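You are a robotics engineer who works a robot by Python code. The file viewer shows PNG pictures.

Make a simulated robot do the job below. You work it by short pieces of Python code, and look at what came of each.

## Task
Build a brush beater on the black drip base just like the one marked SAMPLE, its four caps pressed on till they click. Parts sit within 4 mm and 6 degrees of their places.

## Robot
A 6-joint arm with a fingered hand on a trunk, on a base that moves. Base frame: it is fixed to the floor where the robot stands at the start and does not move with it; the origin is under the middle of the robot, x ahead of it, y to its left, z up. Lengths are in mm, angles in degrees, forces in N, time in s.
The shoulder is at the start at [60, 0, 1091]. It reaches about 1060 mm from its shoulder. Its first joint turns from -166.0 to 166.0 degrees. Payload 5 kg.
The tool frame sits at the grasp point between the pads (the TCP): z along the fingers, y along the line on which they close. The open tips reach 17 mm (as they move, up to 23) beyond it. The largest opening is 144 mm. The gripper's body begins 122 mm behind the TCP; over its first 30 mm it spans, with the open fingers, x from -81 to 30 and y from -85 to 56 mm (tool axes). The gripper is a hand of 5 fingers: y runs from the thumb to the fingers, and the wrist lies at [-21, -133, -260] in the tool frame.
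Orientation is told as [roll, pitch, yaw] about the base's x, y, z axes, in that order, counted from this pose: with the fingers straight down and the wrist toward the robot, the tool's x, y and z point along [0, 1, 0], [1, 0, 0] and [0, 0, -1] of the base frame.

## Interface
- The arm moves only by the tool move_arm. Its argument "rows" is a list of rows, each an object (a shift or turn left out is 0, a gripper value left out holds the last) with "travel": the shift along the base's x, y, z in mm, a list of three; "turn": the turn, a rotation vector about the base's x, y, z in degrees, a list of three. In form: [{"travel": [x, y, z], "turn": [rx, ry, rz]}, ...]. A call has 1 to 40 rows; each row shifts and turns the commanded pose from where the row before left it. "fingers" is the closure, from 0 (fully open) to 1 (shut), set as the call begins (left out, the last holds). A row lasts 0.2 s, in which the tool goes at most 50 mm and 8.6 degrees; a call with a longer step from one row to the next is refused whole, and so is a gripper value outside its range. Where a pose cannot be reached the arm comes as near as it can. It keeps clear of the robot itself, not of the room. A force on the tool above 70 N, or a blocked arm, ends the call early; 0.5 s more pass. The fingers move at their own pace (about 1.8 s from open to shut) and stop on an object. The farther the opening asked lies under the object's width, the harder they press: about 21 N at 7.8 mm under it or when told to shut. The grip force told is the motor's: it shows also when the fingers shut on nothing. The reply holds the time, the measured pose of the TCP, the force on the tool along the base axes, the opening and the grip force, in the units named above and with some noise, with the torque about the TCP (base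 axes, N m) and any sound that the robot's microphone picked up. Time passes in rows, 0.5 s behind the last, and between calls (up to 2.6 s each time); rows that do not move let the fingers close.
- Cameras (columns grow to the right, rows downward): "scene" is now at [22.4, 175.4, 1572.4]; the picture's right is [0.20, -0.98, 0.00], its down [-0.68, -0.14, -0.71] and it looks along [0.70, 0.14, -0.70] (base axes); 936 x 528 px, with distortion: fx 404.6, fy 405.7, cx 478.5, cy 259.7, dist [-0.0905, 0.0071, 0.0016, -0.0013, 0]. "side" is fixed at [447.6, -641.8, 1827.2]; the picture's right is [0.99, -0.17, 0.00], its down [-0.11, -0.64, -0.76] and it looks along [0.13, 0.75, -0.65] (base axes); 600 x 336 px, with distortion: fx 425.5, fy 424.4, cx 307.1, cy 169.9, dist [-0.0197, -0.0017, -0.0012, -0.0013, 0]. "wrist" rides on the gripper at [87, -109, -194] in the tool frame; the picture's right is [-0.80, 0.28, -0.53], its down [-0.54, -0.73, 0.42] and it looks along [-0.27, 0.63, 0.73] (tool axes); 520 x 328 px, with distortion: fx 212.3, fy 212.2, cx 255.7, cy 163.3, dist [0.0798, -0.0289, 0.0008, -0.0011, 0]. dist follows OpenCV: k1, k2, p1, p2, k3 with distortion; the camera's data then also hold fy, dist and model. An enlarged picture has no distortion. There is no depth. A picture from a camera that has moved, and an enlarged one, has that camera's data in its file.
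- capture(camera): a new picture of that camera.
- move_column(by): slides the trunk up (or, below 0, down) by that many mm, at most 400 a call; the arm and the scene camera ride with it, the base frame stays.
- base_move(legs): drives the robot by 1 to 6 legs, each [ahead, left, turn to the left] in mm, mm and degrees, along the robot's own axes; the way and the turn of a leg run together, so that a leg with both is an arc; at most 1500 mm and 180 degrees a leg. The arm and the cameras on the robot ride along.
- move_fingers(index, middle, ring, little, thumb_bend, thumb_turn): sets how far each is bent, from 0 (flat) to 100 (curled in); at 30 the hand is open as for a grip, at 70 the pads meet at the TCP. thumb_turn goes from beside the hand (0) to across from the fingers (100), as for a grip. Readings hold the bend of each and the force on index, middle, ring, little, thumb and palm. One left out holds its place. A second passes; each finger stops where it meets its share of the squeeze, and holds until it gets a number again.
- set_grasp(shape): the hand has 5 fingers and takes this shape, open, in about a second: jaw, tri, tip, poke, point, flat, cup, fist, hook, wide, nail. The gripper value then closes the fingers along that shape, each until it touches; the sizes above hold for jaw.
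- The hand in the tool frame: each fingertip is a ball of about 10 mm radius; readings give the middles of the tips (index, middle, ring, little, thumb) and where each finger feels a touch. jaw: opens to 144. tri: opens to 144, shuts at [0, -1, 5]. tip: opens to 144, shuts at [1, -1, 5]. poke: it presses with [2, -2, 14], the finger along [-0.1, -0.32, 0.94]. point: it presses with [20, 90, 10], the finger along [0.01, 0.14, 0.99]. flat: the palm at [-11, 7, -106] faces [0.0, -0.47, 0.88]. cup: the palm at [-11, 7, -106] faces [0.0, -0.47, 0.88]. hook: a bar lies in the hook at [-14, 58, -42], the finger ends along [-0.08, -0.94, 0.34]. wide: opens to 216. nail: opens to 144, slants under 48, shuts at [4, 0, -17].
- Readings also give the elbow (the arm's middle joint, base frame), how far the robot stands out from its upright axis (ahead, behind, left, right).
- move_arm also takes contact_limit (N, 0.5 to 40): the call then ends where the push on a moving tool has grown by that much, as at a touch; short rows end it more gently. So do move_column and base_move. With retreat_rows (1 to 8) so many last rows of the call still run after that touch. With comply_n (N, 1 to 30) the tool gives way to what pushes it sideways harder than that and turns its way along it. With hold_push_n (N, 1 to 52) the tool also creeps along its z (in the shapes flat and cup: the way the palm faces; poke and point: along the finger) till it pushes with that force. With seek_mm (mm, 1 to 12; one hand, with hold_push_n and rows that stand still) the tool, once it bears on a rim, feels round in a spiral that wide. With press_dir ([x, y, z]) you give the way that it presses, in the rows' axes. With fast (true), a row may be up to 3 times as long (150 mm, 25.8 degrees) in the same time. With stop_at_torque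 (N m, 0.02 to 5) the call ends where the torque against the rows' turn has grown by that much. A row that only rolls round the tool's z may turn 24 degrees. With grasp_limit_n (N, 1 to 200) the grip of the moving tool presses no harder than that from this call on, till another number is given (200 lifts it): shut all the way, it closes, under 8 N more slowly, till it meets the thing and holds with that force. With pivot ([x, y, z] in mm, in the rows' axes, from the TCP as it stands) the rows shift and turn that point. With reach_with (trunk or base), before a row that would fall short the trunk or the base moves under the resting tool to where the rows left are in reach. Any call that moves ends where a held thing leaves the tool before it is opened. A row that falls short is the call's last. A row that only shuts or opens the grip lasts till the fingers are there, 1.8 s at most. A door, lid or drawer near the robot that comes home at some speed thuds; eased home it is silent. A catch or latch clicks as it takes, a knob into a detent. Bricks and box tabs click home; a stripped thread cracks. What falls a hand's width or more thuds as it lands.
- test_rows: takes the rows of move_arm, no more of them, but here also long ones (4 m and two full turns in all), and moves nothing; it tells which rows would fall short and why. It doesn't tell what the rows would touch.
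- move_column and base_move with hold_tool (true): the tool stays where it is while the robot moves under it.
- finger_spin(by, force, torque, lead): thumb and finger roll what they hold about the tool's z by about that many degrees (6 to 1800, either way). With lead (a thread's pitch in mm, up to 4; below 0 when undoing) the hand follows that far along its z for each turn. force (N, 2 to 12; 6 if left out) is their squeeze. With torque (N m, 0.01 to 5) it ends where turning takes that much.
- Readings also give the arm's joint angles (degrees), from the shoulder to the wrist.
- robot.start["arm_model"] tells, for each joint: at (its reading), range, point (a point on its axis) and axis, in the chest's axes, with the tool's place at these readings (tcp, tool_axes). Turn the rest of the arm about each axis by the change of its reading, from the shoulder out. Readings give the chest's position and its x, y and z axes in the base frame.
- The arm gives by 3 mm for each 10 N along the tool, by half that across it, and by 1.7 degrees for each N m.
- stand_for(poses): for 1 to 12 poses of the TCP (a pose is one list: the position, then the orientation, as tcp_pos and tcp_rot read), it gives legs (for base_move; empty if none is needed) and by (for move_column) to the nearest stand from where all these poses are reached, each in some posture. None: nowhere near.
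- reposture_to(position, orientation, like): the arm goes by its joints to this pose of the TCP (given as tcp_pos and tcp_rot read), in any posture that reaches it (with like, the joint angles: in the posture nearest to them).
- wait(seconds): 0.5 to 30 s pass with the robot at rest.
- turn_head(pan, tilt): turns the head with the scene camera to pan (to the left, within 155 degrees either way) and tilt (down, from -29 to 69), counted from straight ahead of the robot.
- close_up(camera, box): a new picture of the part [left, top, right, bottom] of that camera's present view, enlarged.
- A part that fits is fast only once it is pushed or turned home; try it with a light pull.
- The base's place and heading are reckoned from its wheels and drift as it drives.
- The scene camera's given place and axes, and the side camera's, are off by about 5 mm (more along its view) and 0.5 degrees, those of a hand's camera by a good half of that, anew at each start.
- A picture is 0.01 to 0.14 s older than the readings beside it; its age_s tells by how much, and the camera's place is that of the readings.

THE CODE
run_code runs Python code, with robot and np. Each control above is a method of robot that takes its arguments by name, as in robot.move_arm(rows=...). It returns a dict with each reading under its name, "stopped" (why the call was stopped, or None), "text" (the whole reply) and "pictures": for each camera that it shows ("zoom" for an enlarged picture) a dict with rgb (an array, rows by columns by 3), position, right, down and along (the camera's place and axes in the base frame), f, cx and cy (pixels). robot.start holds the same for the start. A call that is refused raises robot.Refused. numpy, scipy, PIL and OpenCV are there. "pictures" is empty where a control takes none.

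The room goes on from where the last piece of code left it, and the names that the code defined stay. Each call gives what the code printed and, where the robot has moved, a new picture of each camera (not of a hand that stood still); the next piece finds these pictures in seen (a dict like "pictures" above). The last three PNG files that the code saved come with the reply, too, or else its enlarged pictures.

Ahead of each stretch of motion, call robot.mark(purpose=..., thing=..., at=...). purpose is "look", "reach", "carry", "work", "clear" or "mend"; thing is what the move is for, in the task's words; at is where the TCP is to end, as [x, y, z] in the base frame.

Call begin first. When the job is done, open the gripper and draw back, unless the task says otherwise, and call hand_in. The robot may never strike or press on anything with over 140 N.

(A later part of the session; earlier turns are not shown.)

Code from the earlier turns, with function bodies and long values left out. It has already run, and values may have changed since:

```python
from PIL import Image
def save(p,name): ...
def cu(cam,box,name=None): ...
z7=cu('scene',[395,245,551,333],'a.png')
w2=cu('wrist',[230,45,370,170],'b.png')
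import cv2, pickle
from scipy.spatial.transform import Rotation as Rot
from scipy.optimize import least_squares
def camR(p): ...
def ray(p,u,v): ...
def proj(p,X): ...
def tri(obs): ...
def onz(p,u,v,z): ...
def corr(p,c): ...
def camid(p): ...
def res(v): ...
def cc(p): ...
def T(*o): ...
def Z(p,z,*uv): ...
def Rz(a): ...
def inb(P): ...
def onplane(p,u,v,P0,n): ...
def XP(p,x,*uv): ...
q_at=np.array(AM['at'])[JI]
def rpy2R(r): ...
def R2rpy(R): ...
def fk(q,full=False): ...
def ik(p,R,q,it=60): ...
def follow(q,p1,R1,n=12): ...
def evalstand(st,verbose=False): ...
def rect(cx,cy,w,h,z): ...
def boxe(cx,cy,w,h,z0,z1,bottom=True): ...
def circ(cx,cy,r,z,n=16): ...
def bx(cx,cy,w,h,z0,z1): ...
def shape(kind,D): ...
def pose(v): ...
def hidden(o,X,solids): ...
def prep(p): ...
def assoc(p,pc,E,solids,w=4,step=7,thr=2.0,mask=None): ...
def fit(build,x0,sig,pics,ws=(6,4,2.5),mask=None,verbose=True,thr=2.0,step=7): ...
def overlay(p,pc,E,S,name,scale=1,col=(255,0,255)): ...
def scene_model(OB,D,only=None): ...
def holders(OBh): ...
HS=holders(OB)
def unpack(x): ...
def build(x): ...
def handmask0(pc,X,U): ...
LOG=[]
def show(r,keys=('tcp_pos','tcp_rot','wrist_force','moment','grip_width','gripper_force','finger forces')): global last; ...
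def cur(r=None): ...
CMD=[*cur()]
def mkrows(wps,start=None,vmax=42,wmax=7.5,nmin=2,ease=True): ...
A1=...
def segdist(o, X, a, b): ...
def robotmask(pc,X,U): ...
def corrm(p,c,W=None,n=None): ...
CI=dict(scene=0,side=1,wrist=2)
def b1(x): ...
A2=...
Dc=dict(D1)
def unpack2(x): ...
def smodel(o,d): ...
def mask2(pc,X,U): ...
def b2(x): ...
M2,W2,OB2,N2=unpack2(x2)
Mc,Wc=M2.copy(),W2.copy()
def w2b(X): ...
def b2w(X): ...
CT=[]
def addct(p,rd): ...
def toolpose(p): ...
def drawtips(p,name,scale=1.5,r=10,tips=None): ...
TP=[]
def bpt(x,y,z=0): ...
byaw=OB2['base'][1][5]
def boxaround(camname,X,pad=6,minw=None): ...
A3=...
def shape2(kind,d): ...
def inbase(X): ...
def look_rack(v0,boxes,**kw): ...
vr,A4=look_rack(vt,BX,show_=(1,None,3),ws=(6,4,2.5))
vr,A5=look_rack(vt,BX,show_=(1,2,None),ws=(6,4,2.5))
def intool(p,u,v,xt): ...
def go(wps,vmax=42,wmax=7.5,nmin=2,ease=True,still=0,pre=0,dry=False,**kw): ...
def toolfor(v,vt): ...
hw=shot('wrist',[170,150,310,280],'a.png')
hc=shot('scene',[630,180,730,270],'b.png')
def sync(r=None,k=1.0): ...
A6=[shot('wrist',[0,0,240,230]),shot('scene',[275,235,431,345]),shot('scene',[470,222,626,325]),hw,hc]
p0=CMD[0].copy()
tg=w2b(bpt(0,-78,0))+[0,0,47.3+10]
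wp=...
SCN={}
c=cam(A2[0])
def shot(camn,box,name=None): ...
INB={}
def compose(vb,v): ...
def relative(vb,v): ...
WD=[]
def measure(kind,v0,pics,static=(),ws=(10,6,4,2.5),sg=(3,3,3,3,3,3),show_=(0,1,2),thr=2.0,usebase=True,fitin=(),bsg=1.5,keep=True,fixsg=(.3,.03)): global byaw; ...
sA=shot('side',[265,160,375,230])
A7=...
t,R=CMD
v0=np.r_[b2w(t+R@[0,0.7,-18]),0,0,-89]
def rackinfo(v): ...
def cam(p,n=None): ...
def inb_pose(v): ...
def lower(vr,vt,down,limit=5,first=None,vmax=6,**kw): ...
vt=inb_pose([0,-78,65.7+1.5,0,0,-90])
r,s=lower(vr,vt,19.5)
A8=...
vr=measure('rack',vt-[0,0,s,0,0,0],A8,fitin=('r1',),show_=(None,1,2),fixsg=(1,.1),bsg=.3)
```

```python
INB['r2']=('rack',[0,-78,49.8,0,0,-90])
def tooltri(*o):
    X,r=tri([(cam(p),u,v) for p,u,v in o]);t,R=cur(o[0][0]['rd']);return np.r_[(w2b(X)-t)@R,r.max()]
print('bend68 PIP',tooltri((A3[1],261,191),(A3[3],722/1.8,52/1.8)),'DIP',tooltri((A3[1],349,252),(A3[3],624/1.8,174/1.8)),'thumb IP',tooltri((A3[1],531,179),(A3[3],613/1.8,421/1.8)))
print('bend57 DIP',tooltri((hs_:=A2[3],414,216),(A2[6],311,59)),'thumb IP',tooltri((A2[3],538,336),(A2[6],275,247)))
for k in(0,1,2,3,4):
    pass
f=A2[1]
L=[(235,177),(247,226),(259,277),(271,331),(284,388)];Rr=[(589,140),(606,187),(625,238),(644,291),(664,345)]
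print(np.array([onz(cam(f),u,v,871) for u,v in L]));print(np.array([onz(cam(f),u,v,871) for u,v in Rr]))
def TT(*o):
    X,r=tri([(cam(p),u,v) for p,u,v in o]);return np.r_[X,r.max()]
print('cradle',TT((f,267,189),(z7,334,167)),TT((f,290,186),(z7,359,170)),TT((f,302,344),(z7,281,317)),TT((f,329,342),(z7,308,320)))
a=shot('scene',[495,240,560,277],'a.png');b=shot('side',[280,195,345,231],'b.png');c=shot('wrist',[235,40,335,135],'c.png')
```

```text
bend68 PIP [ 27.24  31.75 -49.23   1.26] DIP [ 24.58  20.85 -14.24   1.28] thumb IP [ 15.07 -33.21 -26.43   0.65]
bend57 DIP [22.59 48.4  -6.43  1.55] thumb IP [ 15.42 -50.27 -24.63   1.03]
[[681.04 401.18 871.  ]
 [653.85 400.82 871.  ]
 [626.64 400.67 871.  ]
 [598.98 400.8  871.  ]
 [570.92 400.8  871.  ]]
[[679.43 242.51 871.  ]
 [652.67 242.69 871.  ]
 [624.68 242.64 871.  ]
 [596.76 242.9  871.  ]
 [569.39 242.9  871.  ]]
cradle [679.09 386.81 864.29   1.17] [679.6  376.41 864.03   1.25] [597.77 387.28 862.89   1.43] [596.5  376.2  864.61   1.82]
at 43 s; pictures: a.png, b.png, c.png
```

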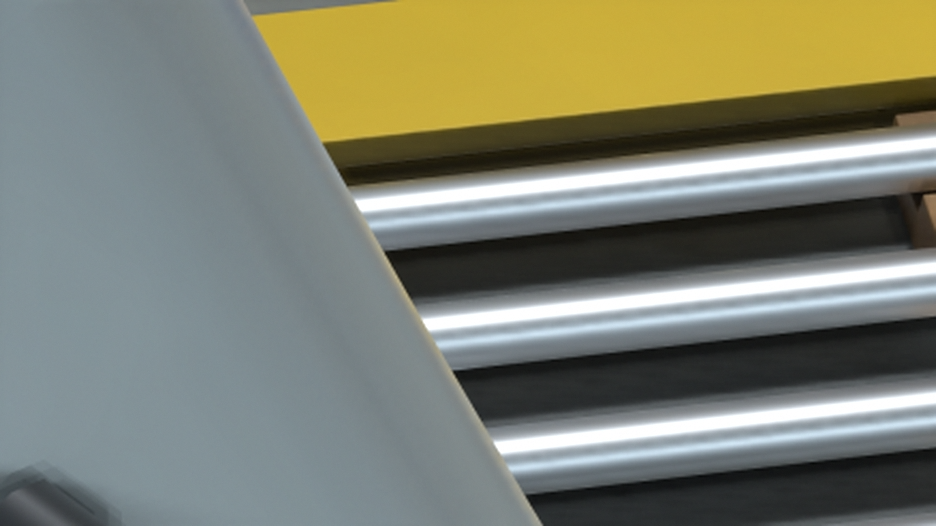

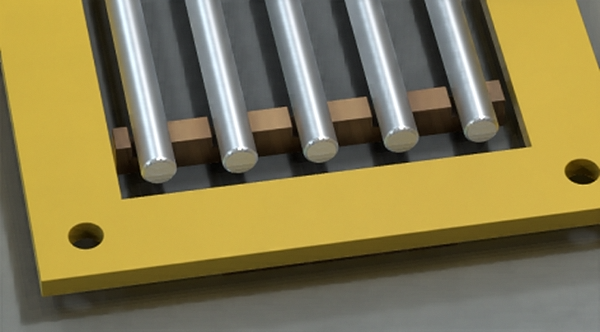

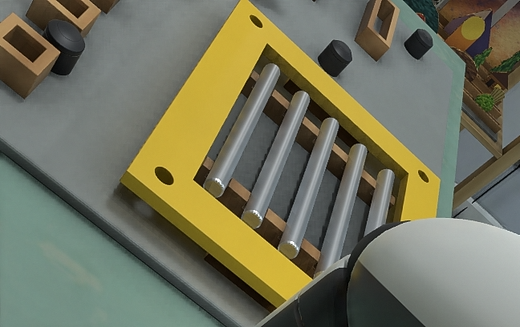

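```python
MT=np.zeros(3)  # extra correction of the camera's place in the tool frame
def tooltrue(pc):
    m=np.mean(CT,0);Rc=Rot.from_rotvec(np.radians(m[3:])).as_matrix();tc=m[:3]+Rc@Mc[2,:3]+MT;Rc=Rc@Rot.from_rotvec(np.radians(Mc[2,3:])).as_matrix()
    R=camR(pc)@Rc.T;return np.array(pc['position'])-R@tc,R
def touches(r):
    l=[x for x in r['text'].split('\n') if x.startswith('touch')]
    return [np.array(v) if v is not None else None for v in eval(l[0][6:].replace(' -,',' None,').replace('[-,','[None,').replace(' -]',' None]').replace(' -,',' None,'))] if l else None
_INB=dict(INB);INB.clear()
for A,v0,yy in((A3,[651.5,811.4,954.2,0,0,94],0),(A4,[649.8,810.2,942.4,0,0,90.2],0),(A5,[649.5,811,925.2,0,0,90.7],0),(A7[:4],[652.4,654.3,951.2,0,0,-89.6],0),(A8,[651.5,655.3,924.8,0,0,-90.2],0)):
    v=measure('rack',v0,A,show_=(),fixsg=(1,.1),bsg=.05,ws=(4,2.5));t,R=tooltrue(WD[-1][1]);a,Ra=pose(v);tc=touches(A[0]['rd'])
    print('   >> in tool',(a+Ra@[0,0,-23]-t)@R,'touch mid y',((tc[0][1]+tc[1][1])/2+tc[4][1])/2,'tips mid',np.array(A[0]['rd']['fingertips'])[[0,1,4],1]@[.25,.25,.5],'true-reading',w2b(t)-cur(A[0]['rd'])[0])
INB.update(_INB)
for zc in(1091,1000,940,880):
    ch=np.array([125,381,zc]);qh,w=follow(q_at.copy(),np.array([700,420,1050])-ch,rpy2R([0,0,0]))
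    print(zc,[(follow(qh,np.array(p)-ch,rpy2R(o),8)[0].round().astype(int).tolist()) for p,o in(([630,322,880],[0,0,0]),([575,322,880],[0,25,0]),([685,322,878],[0,-25,0]),([603,732,925],[0,0,0]),([707,732,925],[0,0,0]))])
```

```text
n [540, 439, 325, 246, 240] med [0.19, 0.18, 0.16, 0.17, 0.17]
pose [651.45 811.29 954.34  -0.31  -0.09  93.97] sd [0.13 0.12 0.17 0.11 0.09 0.07] base moved [-0. -0. -0.]
{'scene': array([ 0.33, -0.64,  0.51,  0.06,  0.05, -0.02]), 'side': array([-0.03,  0.27, -0.13,  0.  ,  0.03, -0.03]), 'wrist': array([ 2.24,  1.67, -0.74,  0.07, -0.01,  0.05])}
   >> in tool [-0.03 -1.71  4.79] touch mid y -1.9750000000000005 tips mid -2.5249999999999995 true-reading [2.46 0.43 0.02]
n [506, 383, 308, 234, 218] med [0.21, 0.21, 0.18, 0.3, 0.34]
pose [649.69 810.03 942.56  -0.25  -0.08  90.11] sd [0.13 0.13 0.19 0.11 0.1  0.08] base moved [-0.  0.  0.]
{'scene': array([ 0.28, -0.33,  0.64,  0.04,  0.05, -0.03]), 'side': array([ 0.  ,  0.2 , -0.19,  0.  ,  0.03, -0.03]), 'wrist': array([ 1.83,  0.15, -0.2 ,  0.07, -0.01, -0.15])}
   >> in tool [-0.16 -1.65  5.05] touch mid y -1.2249999999999996 tips mid -2.549999999999999 true-reading [3.15 1.61 0.21]
n [456, 337, 296, 239, 219] med [0.17, 0.21, 0.17, 0.22, 0.11]
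pose [649.51 810.86 925.18  -0.04   0.13  90.61] sd [0.12 0.12 0.19 0.11 0.1  0.08] base moved [-0.  0. -0.]
{'scene': array([ 0.37, -0.76,  0.38,  0.06,  0.05, -0.02]), 'side': array([-0.04,  0.07, -0.36,  0.01,  0.03, -0.03]), 'wrist': array([ 0.78, -0.12, -1.44,  0.14, -0.03,  0.01])}
   >> in tool [-0.11 -2.17  4.6 ] touch mid y -1.775 tips mid -2.549999999999999 true-reading [1.72 0.89 0.08]
n [237, 226, 256, 233] med [0.1, 0.19, 0.17, 0.2]
pose [652.33 654.32 951.22  -0.09   0.24 -89.57] sd [0.16 0.26 0.2  0.16 0.22 0.23] base moved [ 0. -0.  0.]
{'scene': array([ 0.35,  0.05, -0.12,  0.01,  0.02, -0.02]), 'side': array([-0.21,  0.49, -0.18, -0.  , -0.  , -0.01]), 'wrist': array([-1.53, -0.38,  1.05, -0.02, -0.06,  0.03])}
   >> in tool [1.34 0.53 4.21] touch mid y 0.4750000000000001 tips mid 0.6749999999999998 true-reading [-2.41 -0.57 -0.78]
n [223, 179, 239, 223] med [0.09, 0.14, 0.33, 0.37]
pose [651.72 655.29 924.8    0.5    0.46 -90.41] sd [0.15 0.28 0.24 0.19 0.27 0.27] base moved [-0. -0.  0.]
{'scene': array([ 0.3 ,  0.05, -0.14,  0.01,  0.02, -0.02]), 'side': array([ 0.  ,  0.47, -0.16, -0.  ,  0.01, -0.01]), 'wrist': array([-0.87, -1.19, -0.15,  0.08, -0.01, -0.31])}
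   >> in tool [ 1.26 -0.44  5.26] touch mid y 0.6749999999999998 tips mid 0.6749999999999998 true-reading [-1.67 -0.35 -1.04]
1091 [[14, 1, 142, 82, 10, -98], [12, 6, 130, -5, 38, -25], [17, 11, 147, 145, 50, -172], [-49, 11, 121, -64, 40, 81], [-40, 21, 107, -58, 37, 69]]
1000 [[14, -11, 138, 21, 22, -42], [12, -3, 125, -11, 54, -28], [16, -7, 147, 139, 31, -165], [-49, 3, 116, -55, 50, 63], [-40, 14, 102, -50, 47, 53]]
940 [[14, -16, 133, 10, 33, -36], [12, -7, 120, -15, 65, -31], [16, -16, 146, 122, 21, -141], [-49, 0, 111, -52, 58, 54], [-40, 12, 97, -47, 54, 44]]
880 [[14, -20, 127, 3, 43, -34], [12, -10, 114, -19, 75, -34], [16, -22, 141, 86, 16, -102], [-49, -2, 104, -51, 66, 45], [-41, 10, 91, -46, 63, 36]]
at 43 s; pictures: none, as the robot has not moved
```

```python
def bright(p,name,g=.5,scale=1.8):
    im=cv2.resize(np.asarray(p['rgb']).astype(np.uint8),None,fx=scale,fy=scale,interpolation=cv2.INTER_CUBIC)
    Image.fromarray((255*(im/255.)**g).astype(np.uint8)).save(name)
c=shot('wrist',[235,75,322,130]);bright(c,'a.png')
bright(w2,'b.png');bright(A2[4],'c.png')
```

```text
at 43 s; pictures: a.png, b.png, c.png
```

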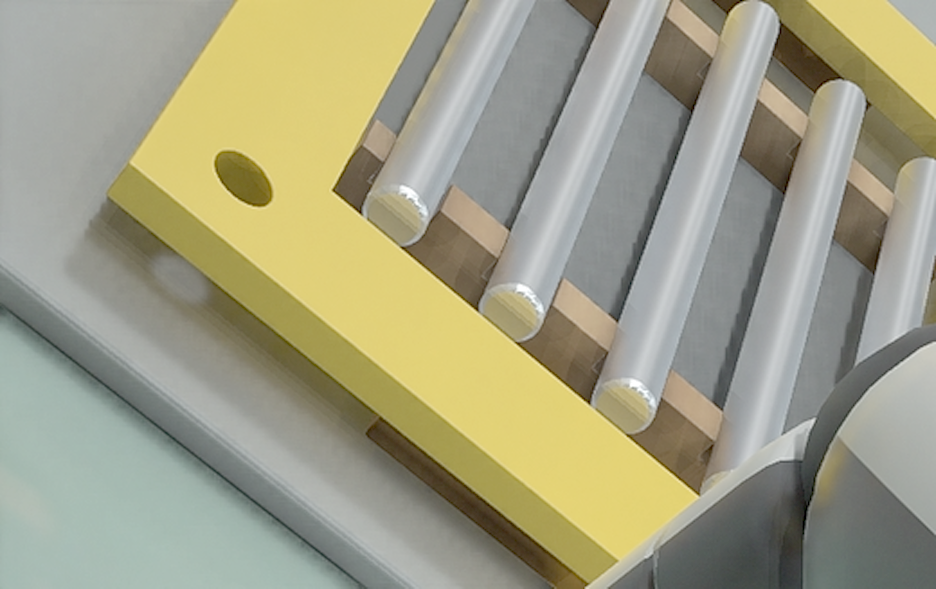

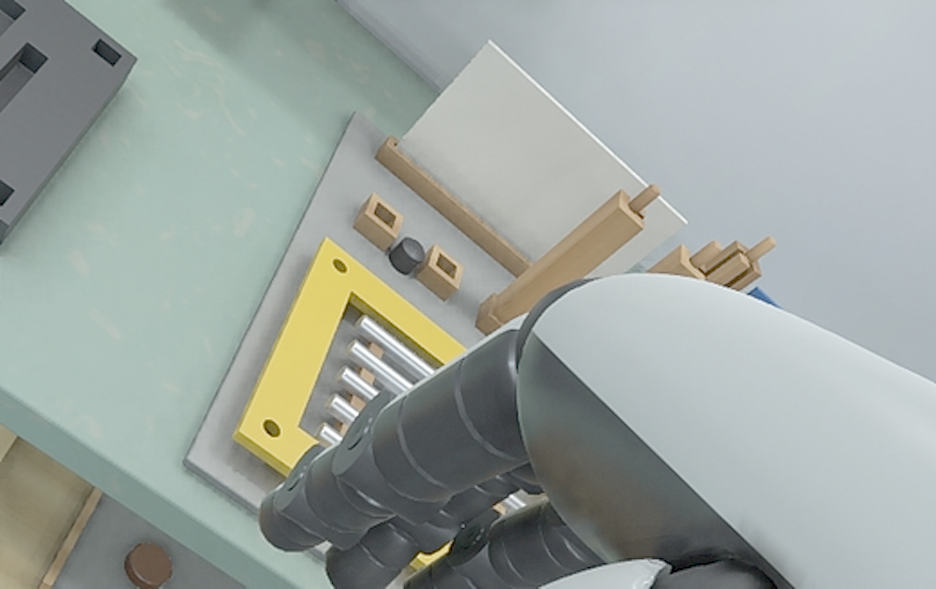

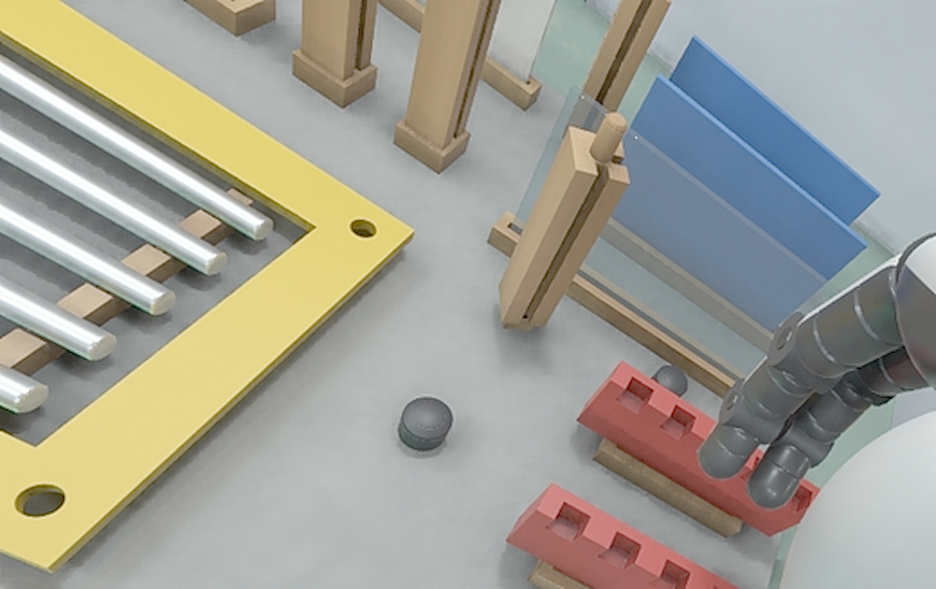

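```python
sync();p0=CMD[0].copy()
robot.mark(purpose='clear',thing='second red rack',at=(p0+[0,0,60]).tolist())
r=show(robot.move_arm(rows=[dict(travel=[0,0,0])],fingers=0.76))
r=go([(p0+[0,-3,60],None)],ease=False,nmin=3)
tg=w2b([625.2,321.7,905])+[0.5,-1,0]
robot.mark(purpose='reach',thing='middle rod',at=tg.tolist())
r=go([([650,560,1010],[0,0,-62]),(tg+[0,0,150],[0,0,0])],fingers=0.93)
r=show(robot.move_column(by=-150));print(r['chest position'],r['fingertips'],r['joint angles']);print(sync(),tg)
```

```text
t 44.3 stop: None tcp_pos=[657.4, 655.0, 908.0] tcp_rot=[-0.2, -0.4, -88.2] wrist_force=[0.1, 0.6, -0.3] moment=[0.0, -0.03, -0.02] grip_width=35.8 gripper_force=0.0 finger forces=[0.1, 0.0, 0.0, 0.0, 0.1, 0.1]
   >> ['mean force: [-0.05, -0.21, 0.68]', "joints allow a turn about the tool's z of: [100.0, -100.0]"]
t 45.4 stop: None tcp_pos=[656.4, 651.9, 966.3] tcp_rot=[-0.1, -0.2, -88.2] wrist_force=[-0.1, 0.4, 0.1] moment=[-0.03, 0.03, 0.0] grip_width=35.8 gripper_force=0.1 finger forces=[0.1, 0.0, 0.1, 0.1, 0.0, 0.0]
   >> ["joints allow a turn about the tool's z of: [100.0, -100.0]"]
   cmd [657.3  651.96 967.84] [ -0.18  -0.41 -88.17] err [-0.7  -0.03 -0.63] [ 0.17 -0.   -0.03] rows 3
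t 49.4 stop: None tcp_pos=[633.4, 319.2, 1053.6] tcp_rot=[0.1, -0.1, -0.3] wrist_force=[0.0, -0.6, -0.6] moment=[0.02, -0.01, 0.0] grip_width=8.7 gripper_force=0.1 finger forces=[0.0, 0.0, 0.0, 0.1, 0.1, 0.0]
   >> ["joints allow a turn about the tool's z of: [0.0, -110.0]"]
   cmd [ 630.79  320.22 1055.09] [0. 0. 0.] err [ 1.49 -1.5  -1.26] [ 0.13 -0.01 -0.34] rows 14
t 51.8 stop: None tcp_pos=[630.9, 321.2, 905.3] tcp_rot=[0.2, -0.1, -0.3] wrist_force=[0.3, -0.2, 0.7] moment=[0.02, 0.04, 0.01] grip_width=8.7 gripper_force=0.0 finger forces=[0.1, 0.0, 0.1, 0.1, 0.0, 0.1]
[125.6, 379.5, 941.1] [[12.4, 14.8, 6.0], [-11.9, 15.0, 5.8], [-36.1, -10.6, -77.4], [-51.0, -10.9, -88.4], [0.0, -16.1, 3.8]] [15.0, -17.7, 0.0, 130.8, 7.3, 37.0, -35.4]
(array([630.54, 320.68, 904.84]), array([[ 0.01,  1.  ,  0.  ],
       [ 1.  , -0.01,  0.  ],
       [ 0.  ,  0.  , -1.  ]])) [630.79 320.22 905.09]
at 52 s; pictures: scene, wrist, side
```

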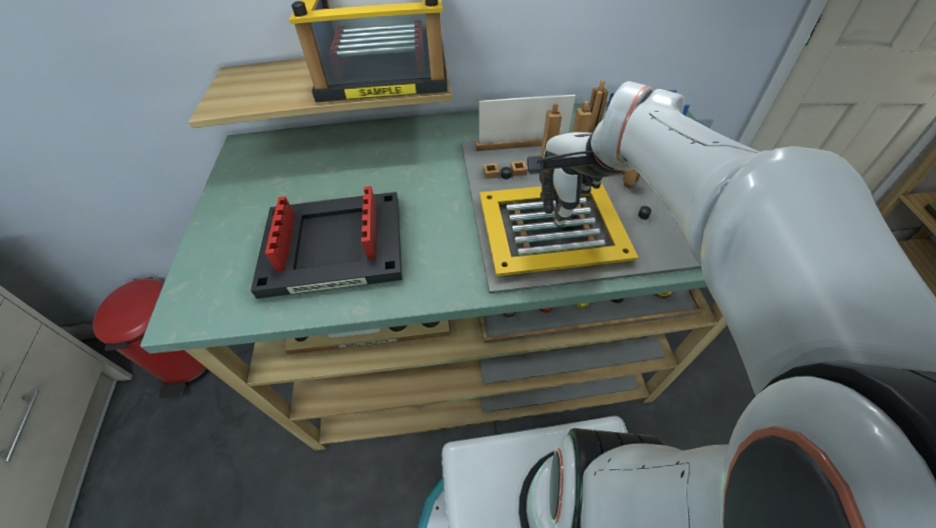

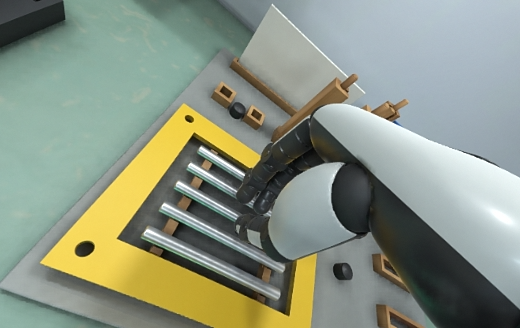

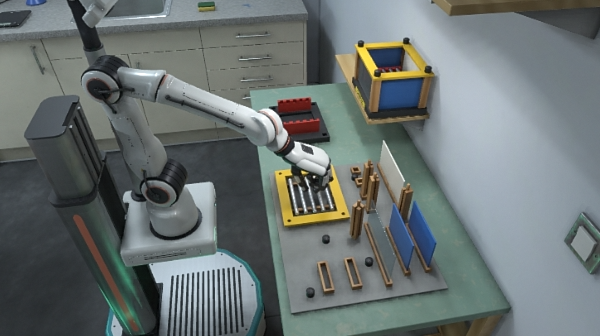

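```python
def fit(build,x0,sig,pics,ws=(6,4,2.5),mask=None,verbose=True,thr=2.0,step=7):
    x0=np.array(x0,float);x=x0.copy();sig=np.array(sig,float)
    per=lambda E:E if isinstance(E,list) else [E]*len(pics)
    for w in ws:
        E,S,cams=build(x);As=[assoc(p,c,e,S,w,step,thr,mask) for p,c,e in zip(pics,cams,per(E))]
        def r(x,split=False):
            E,S,cams=build(x);o=[]
            for c,e,(i,t,U,n) in zip(cams,per(E),As):
                o.append(((proj(c,e[i,0]+(e[i,1]-e[i,0])*t[:,None])-U)*n).sum(1) if len(i) else np.zeros(0))
            if split: return o
            e=np.concatenate(o);k=max(.5,w/5);e=np.sign(e)*k*np.sqrt(np.log1p((e/k)**2))
            return np.r_[e,(x-x0)/sig]
        so=least_squares(r,x,x_scale=np.minimum(sig,1),max_nfev=15);x=so.x
    o=r(x,True);sd=np.sqrt(np.diag(np.linalg.inv(so.jac.T@so.jac)))
    if verbose: print('n',[len(e) for e in o],'med',[round(float(np.median(np.abs(e))),2) if len(e) else None for e in o])
    return x,sd
def cyl_edges(c,a,L,r,o,ch=.8):
    """outline of a cylinder (centre c, axis a) seen from o"""
    a=a/np.linalg.norm(a);d=o-c;dp=d-(d@a)*a;D_=np.linalg.norm(dp);u=dp/D_;n=np.cross(a,u);k=r/D_;E=[]
    for s in(-1,1):
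        q=c+r*(k*u+s*np.sqrt(1-k*k)*n);E.append([q-a*(L/2-2),q+a*(L/2-2)])
    for s in(-1,1):
        e=c+s*a*(L/2-ch*.3);near=(o-e)@(s*a)>0;th=np.radians(np.linspace(-60,60,5))+(np.pi if near else 0)
        P=e+(r-ch*.3)*(np.cos(th)[:,None]*u+np.sin(th)[:,None]*n)
        E+=[[P[i],P[i+1]] for i in range(4)]
    return np.array(E)
RL,RR=158.,6.
def rodaxis(v): return Rot.from_euler('xz',[v[3],v[4]],degrees=True).apply([0,1,0])
def measure_rods(rods,pics,static=(),usebase=False,ws=(5,3,2),show_=(0,1,2),sg=(2,2,2,2,2),fixsg=(1,.1),thr=2.0):
    """rods: list of [x,y,z,tilt,yaw] in the world"""
    st={k:OB2[k] for k in static}
    if usebase:
        st['base']=OB2['base'];st.update({k:(v[0],inb_pose(v[1])) for k,v in INB.items()})
    Es,Ss=smodel(st,Dc);cs=sorted({p['cam'] for p in pics});n=len(rods)
    def b(x):
        cams=[cam(p,x[5*n+6*cs.index(p['cam']):][:6]) for p in pics];V=x[:5*n].reshape(-1,5)
        return [np.concatenate([Es]+[cyl_edges(v[:3],rodaxis(v),RL,RR,np.array(c['position'])) for v in V]) for c in cams],Ss,cams
    csg=sum([([2]*3+[.2]*3) if c=='wrist' else ([fixsg[0]]*3+[fixsg[1]]*3) for c in cs],[])
    x,sd=fit(b,np.r_[np.ravel(rods),np.zeros(6*len(cs))],np.r_[list(sg)*n,csg],pics,ws=ws,mask=robotmask,thr=thr)
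    V=x[:5*n].reshape(-1,5);print(V,'\nsd',sd[:5*n].reshape(-1,5).max(0) if n else '',{c:x[5*n+6*i:][:6] for i,c in enumerate(cs)})
    E,S,cams=b(x)
    if 'wrist' in cs:
        j=[p['cam'] for p in pics].index('wrist');WD.append((pics[j],cams[j]))
    for j,nm in zip(show_,'abc'):
        if j is not None: overlay(pics[j],cams[j],E[j],S,nm+'.png',936/pics[j]['rgb'].shape[1])
    return V
MT[:]=[-1.5,0,0]
B1=[shot('wrist',[130,135,300,310]),shot('scene',[470,175,640,280]),shot('side',[275,160,355,225]),shot('wrist',[30,90,330,328])]
RODS=measure_rods([[570+27.5*i,322.3,871,0,0] for i in range(5)],B1,static=('frame','p1','white'))
t,R=tooltrue(WD[-1][1]);print('tool',t,R2rpy(R),'reading',b2w(CMD[0]))
```

```text
n [399, 951, 562, 393] med [0.1, 0.1, 0.1, 0.11]
[[570.64 322.99 871.26  -0.05  -0.16]
 [598.14 322.93 871.32  -0.08  -0.17]
 [625.66 322.86 871.24  -0.17  -0.27]
 [653.03 322.86 871.34  -0.15  -0.25]
 [680.58 322.67 871.3   -0.23  -0.32]] 
sd [0.23 0.21 0.31 0.33 0.27] {'scene': array([ 0.39,  0.52,  0.24, -0.03,  0.04, -0.02]), 'side': array([ 0.19,  0.5 , -0.25, -0.  ,  0.01, -0.  ]), 'wrist': array([ 0.49, -0.96,  0.37, -0.12, -0.05,  0.01])}
tool [625.77 320.81 904.94] [ 0.06 -0.02 -0.35] reading [625.45 321.16 904.75]
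at 52 s; pictures: a.png, b.png, c.png
```

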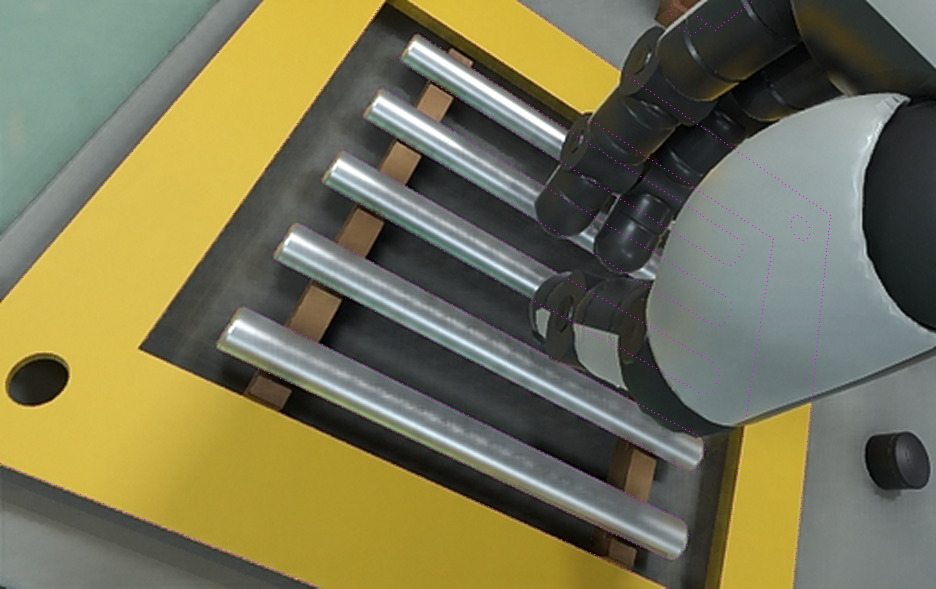

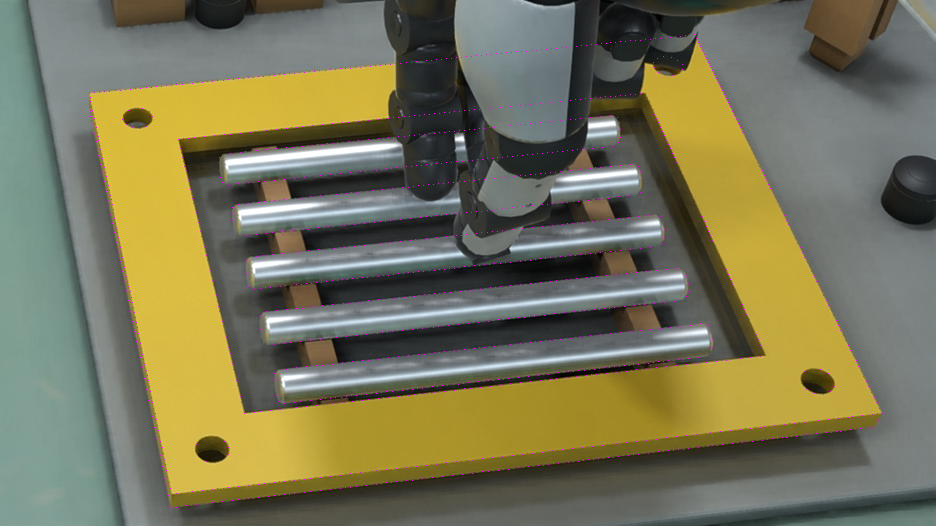

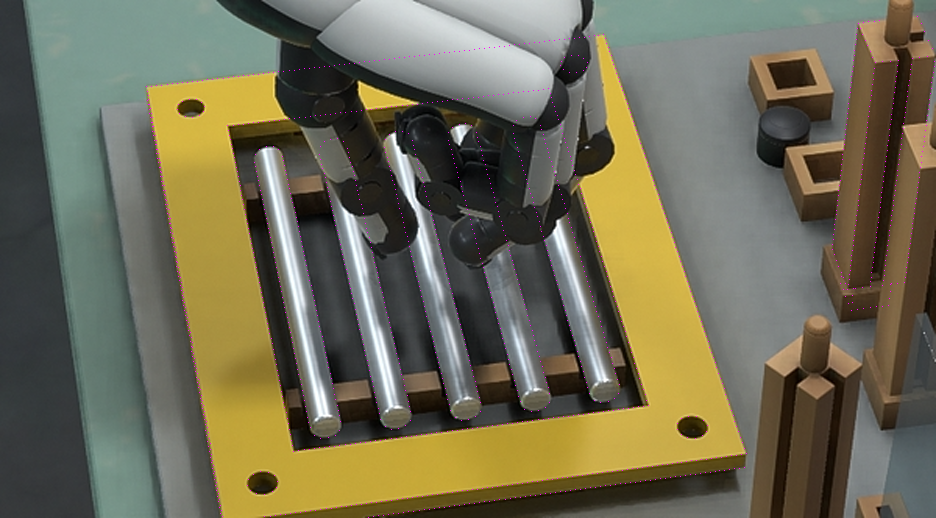

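```python
fa=shot('side',[292,165,342,196]);fb=shot('wrist',[225,165,295,250]);fc=shot('scene',[530,180,590,235])
bright(fa,'a.png',.5,1.56);bright(fb,'b.png',.45);bright(fc,'c.png',.45,1)
```

```text
at 52 s; pictures: a.png, b.png, c.png
```

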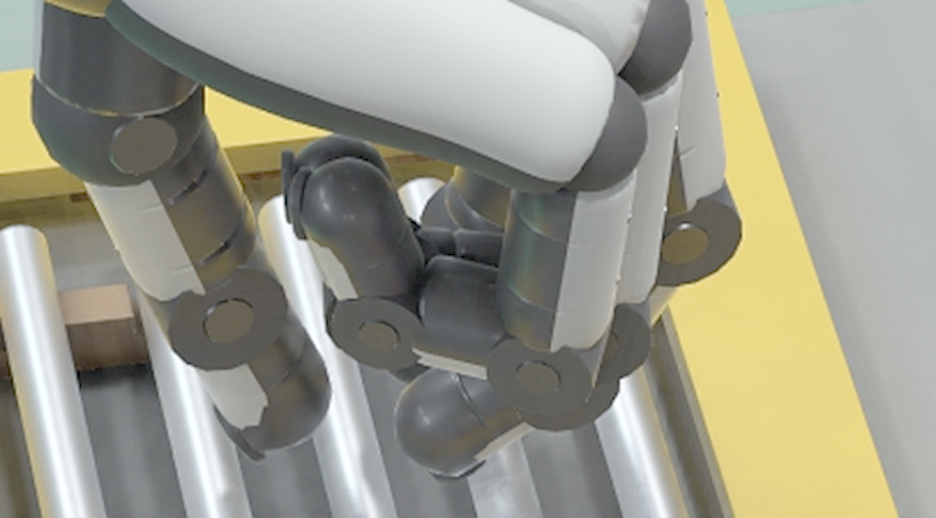

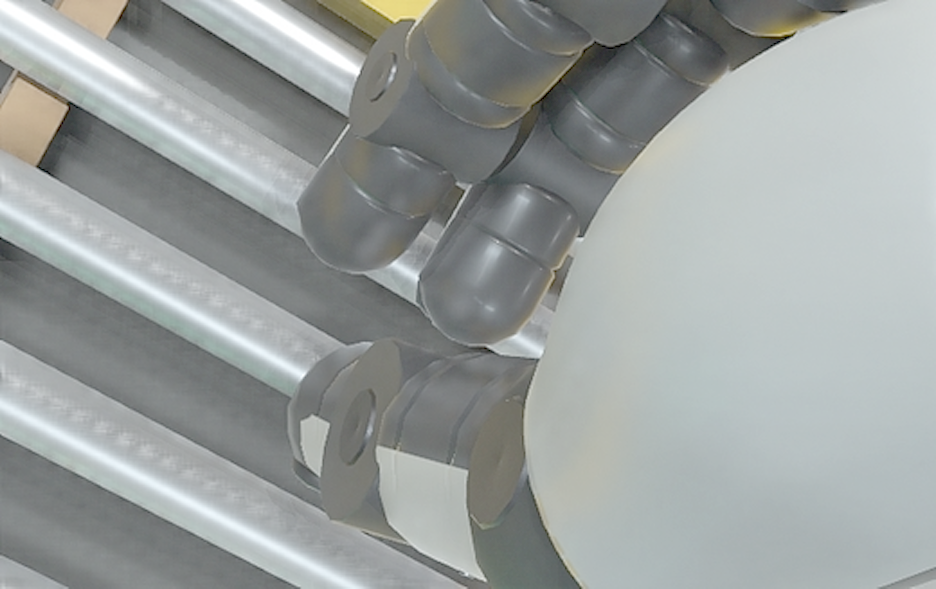

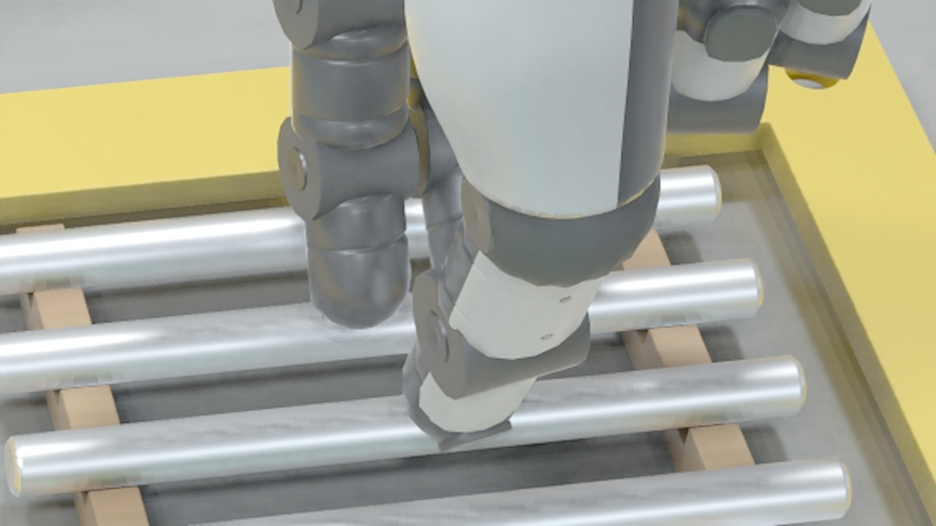

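```python
print('index DIP',tooltri((fb,380/1.8,78/1.8),(fc,298,168)),'tip',tooltri((fb,362/1.8,212/1.8),(fc,359,277)))
print('thumb IP',tooltri((fb,358/1.8,427/1.8),(fc,438,337)),'nail corner',tooltri((fa,262/1.56,458/1.56),(fc,511,428)))
print('middle tip',tooltri((fb,483/1.8,284/1.8),(fa,445/1.56,421/1.56)))
print('thumb other side',intool(fa,228/1.56,320/1.56,-10),'middle PIP',intool(fa,686/1.56,243/1.56,-26),'DIP?',intool(fa,575/1.56,385/1.56,-23),'nail',intool(fa,445/1.56,476/1.56,-18),intool(fa,482/1.56,462/1.56,-18))
print('thumb nail',intool(fa,262/1.56,458/1.56,-7),intool(fa,218/1.56,418/1.56,-7))
print(last['fingertips'])
```

```text
index DIP [ 25.42  19.36 -18.97   0.75] tip [12.02 12.07  4.14  0.55]
thumb IP [ 12.68 -32.09 -24.05   0.81] nail corner [-10.76 -20.95  13.52   0.59]
middle tip [-13.1   14.04   6.84   0.15]
thumb other side [-10.   -26.64 -23.02] middle PIP [-26.    56.14 -43.96] DIP? [-23.    36.84  -8.27] nail [-18.    13.36  16.4 ] [-18.    20.45  13.88]
thumb nail [ -7.   -19.93  16.69] [ -7.   -28.29   4.79]
[[12.4, 14.8, 6.0], [-11.9, 15.0, 5.8], [-36.1, -10.6, -77.4], [-51.0, -10.9, -88.4], [0.0, -16.1, 3.8]]
at 52 s; pictures: none, as the robot has not moved
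```

```python
r=show(robot.set_grasp(shape='tip'));print(r['fingertips'],r['bend'])
r=go([(CMD[0]+[0.3,1.5,-8],[0,0,-.2])],fingers=0.93,pre=6,nmin=3,ease=False);print(r['fingertips'],r['bend'])
fa=shot('side',[292,165,342,196]);fb=shot('wrist',[225,165,295,250]);fc=shot('scene',[530,180,590,235])
bright(fa,'a.png',.5,1.56);bright(fb,'b.png',.45);bright(fc,'c.png',.45,1)
```

```text
t 52.7 stop: None tcp_pos=[632.1, 320.0, 904.9] tcp_rot=[0.2, -0.1, -0.3] wrist_force=[-0.4, 0.0, 1.1] moment=[0.03, 0.04, 0.02] grip_width=137.6 gripper_force=0.0 finger forces=[0.0, 0.0, 0.0, 0.0, 0.1, 0.1]
[[0.6, 78.0, 6.2], [-12.9, -7.6, -64.5], [-36.1, -10.6, -77.4], [-51.0, -10.9, -88.4], [0.5, -81.0, 3.4]] [31.0, 92.0, 95.0, 96.0, 29.0, 97.0]
t 56.7 stop: None tcp_pos=[633.0, 320.8, 895.7] tcp_rot=[0.2, -0.1, -0.3] wrist_force=[-0.7, -0.6, -0.6] moment=[0.03, 0.01, -0.02] grip_width=9.8 gripper_force=0.0 finger forces=[0.0, 0.1, 0.0, 0.0, 0.0, 0.1]
   >> ["joints allow a turn about the tool's z of: [0.0, -110.0]"]
   cmd [630.84 322.18 896.84] [ 0.   0.  -0.2] err [ 1.57 -1.34 -1.15] [ 0.17 -0.04 -0.06] rows 9
[[1.5, 14.6, 5.9], [-13.0, -5.1, -67.2], [-35.3, -9.6, -79.1], [-51.4, -11.1, -88.1], [-0.3, -16.5, 3.9]] [66.0, 93.0, 95.0, 96.0, 67.0, 100.0]
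at 57 s; pictures: scene, wrist, side, a.png, b.png, c.png
```

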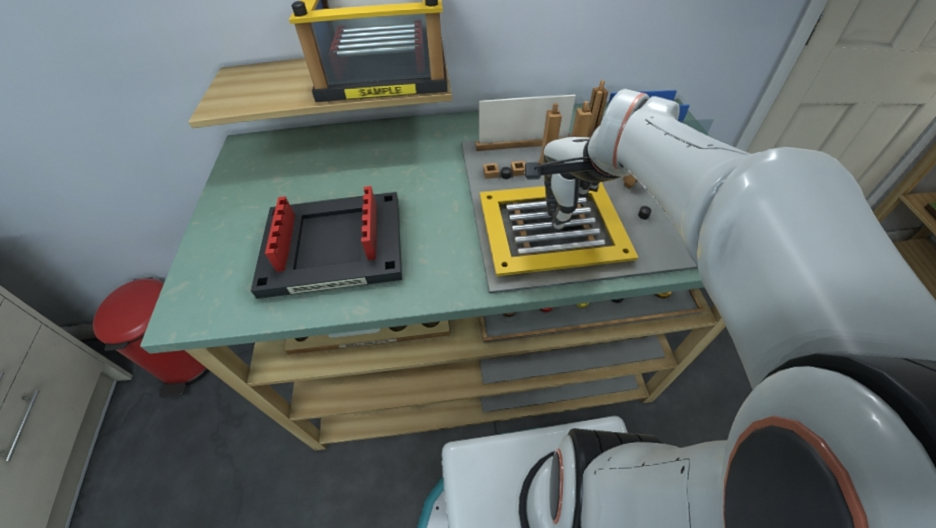

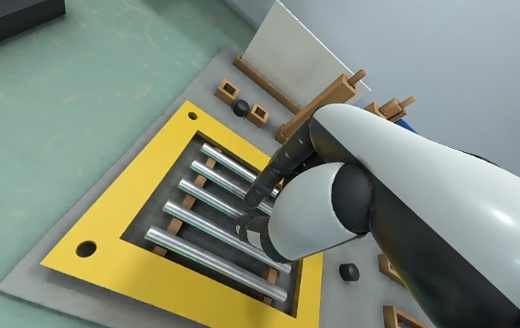

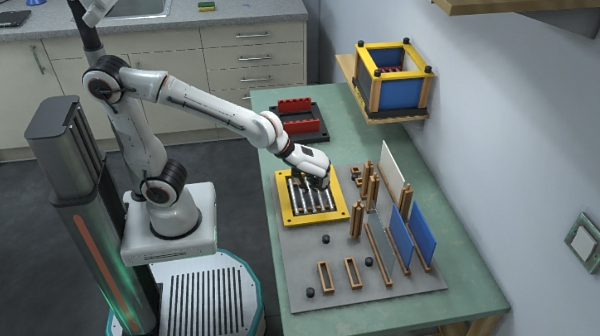

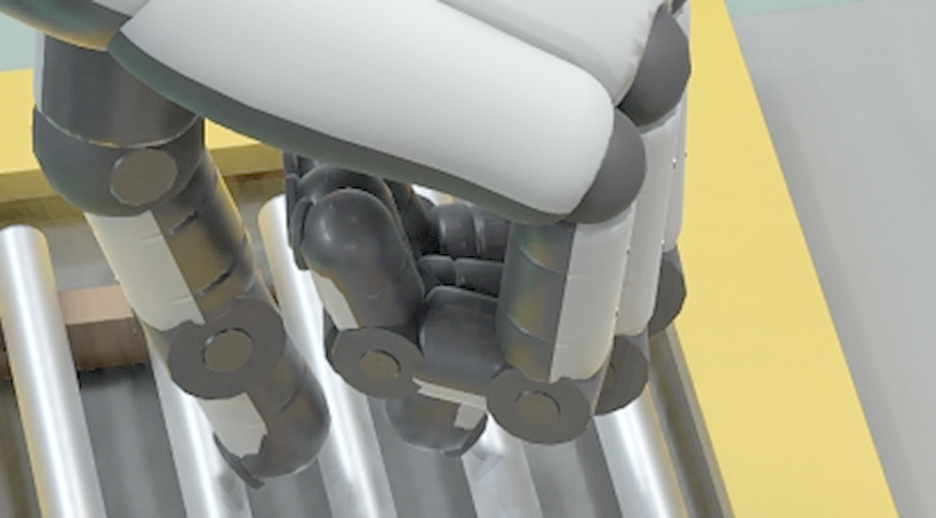

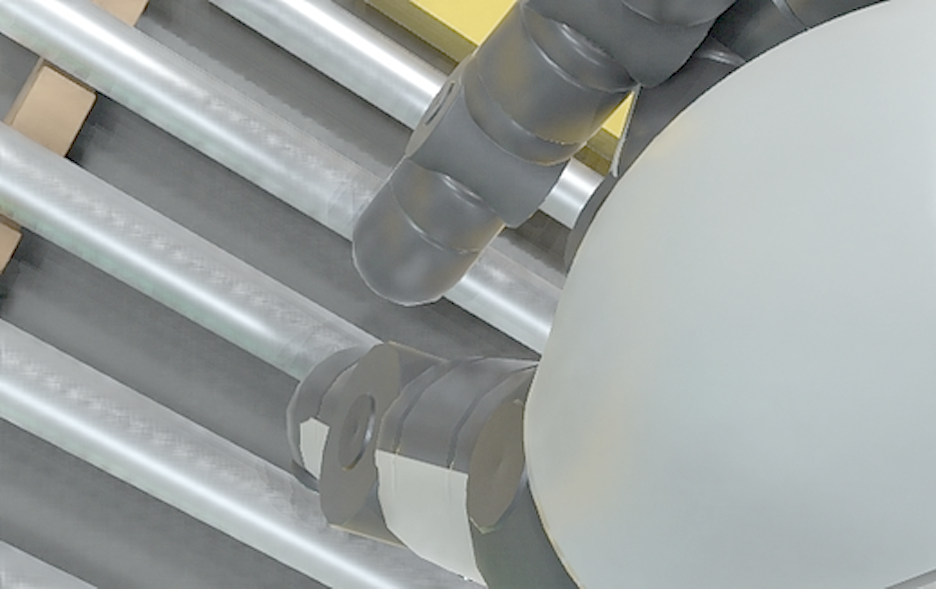

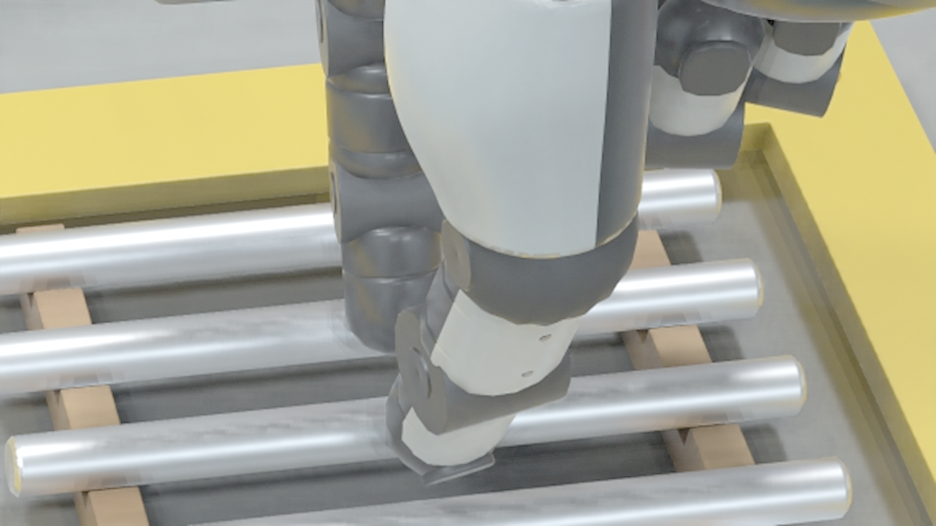

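```python
def truetool(static=('frame','p1','white'),usebase=False,boxes=([130,135,300,310],[30,90,330,328]),show_=()):
    pics=[shot('wrist',b) for b in boxes]
    measure_rods([],pics,static=static,usebase=usebase,show_=show_,ws=(8,5,3,2))
    t,R=tooltrue(WD[-1][1]);print('true tool (world)',t,R2rpy(R),' cmd (world)',b2w(CMD[0]))
    CMD[:]=[w2b(t),R];return t,R
t,R=truetool()
def down(dz,limit,step=2.,lateral=None,**kw):
    rows=[] if lateral is None else mkrows([lateral],vmax=8,wmax=3,nmin=1,ease=False)[0]
    p,Rr=(CMD[0].copy(),CMD[1]) if lateral is None else (np.array(lateral[0],float),lateral[1] if np.shape(lateral[1])==(3,3) else rpy2R(lateral[1]))
    n=int(np.ceil(dz/step));rows+=[dict(travel=[0,0,-dz/n])]*n
    r=show(robot.move_arm(rows=rows,contact_limit=limit,**kw));CMD[:]=[p-[0,0,dz],Rr];t,R=sync(r,0)
    if r['stopped']: CMD[0][2]=t[2]
    print('   now',CMD[0],'err',t-CMD[0]);return r
tg=w2b(RODS[2,:3]+[0.95,-0.5,0]);tg[2]=CMD[0][2]-3
robot.mark(purpose='reach',thing='middle rod',at=[tg[0],tg[1],881])
r=down(tg[2]-876,4,lateral=(tg,[0,0,-.2]));print(r['fingertips'])
fa=shot('side',[292,170,342,201]);fb=shot('wrist',[225,165,295,250]);fc=shot('scene',[530,185,590,240])
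bright(fa,'a.png',.5,1.56);bright(fb,'b.png',.45);bright(fc,'c.png',.45,1)
```

```text
n [183, 246] med [0.11, 0.1]
[] 
sd  {'wrist': array([-0.15,  0.3 ,  0.07, -0.06, -0.04, -0.14])}
true tool (world) [626.52 322.71 895.84] [ 0.08 -0.03 -0.36]  cmd (world) [626.22 322.26 896.41]
t 58.8 stop: stopped in row 8: the force on the tool changed by as much as was asked; the commanded pose now lies on the row's line, as far along as the tool got tcp_pos=[631.4, 320.6, 887.7] tcp_rot=[0.2, 0.1, 0.3] wrist_force=[-0.4, 0.1, 1.1] moment=[0.01, 0.0, -0.01] grip_width=7.6 gripper_force=0.1 finger forces=[2.2, 0.0, 0.0, 0.0, 1.1, 0.0]
   >> ['touch: [[5.1, 22.4, 11.7], -, -, -, [4.6, -24.4, 12.1]]', "joints allow a turn about the tool's z of: [0.0, -110.0]", "stopped in row 8: the force on the tool changed by as much as was asked; the commanded pose now lies on the row's line, as far along as the tool got"]
   now [631.7  321.88 887.51] err [ 0.22 -1.15  0.  ]
[[1.0, 14.0, 6.1], [-13.0, -5.1, -67.2], [-35.3, -9.6, -79.1], [-51.4, -11.1, -88.1], [-0.2, -15.7, 3.6]]
at 59 s; pictures: scene, wrist, side, a.png, b.png, c.png
```

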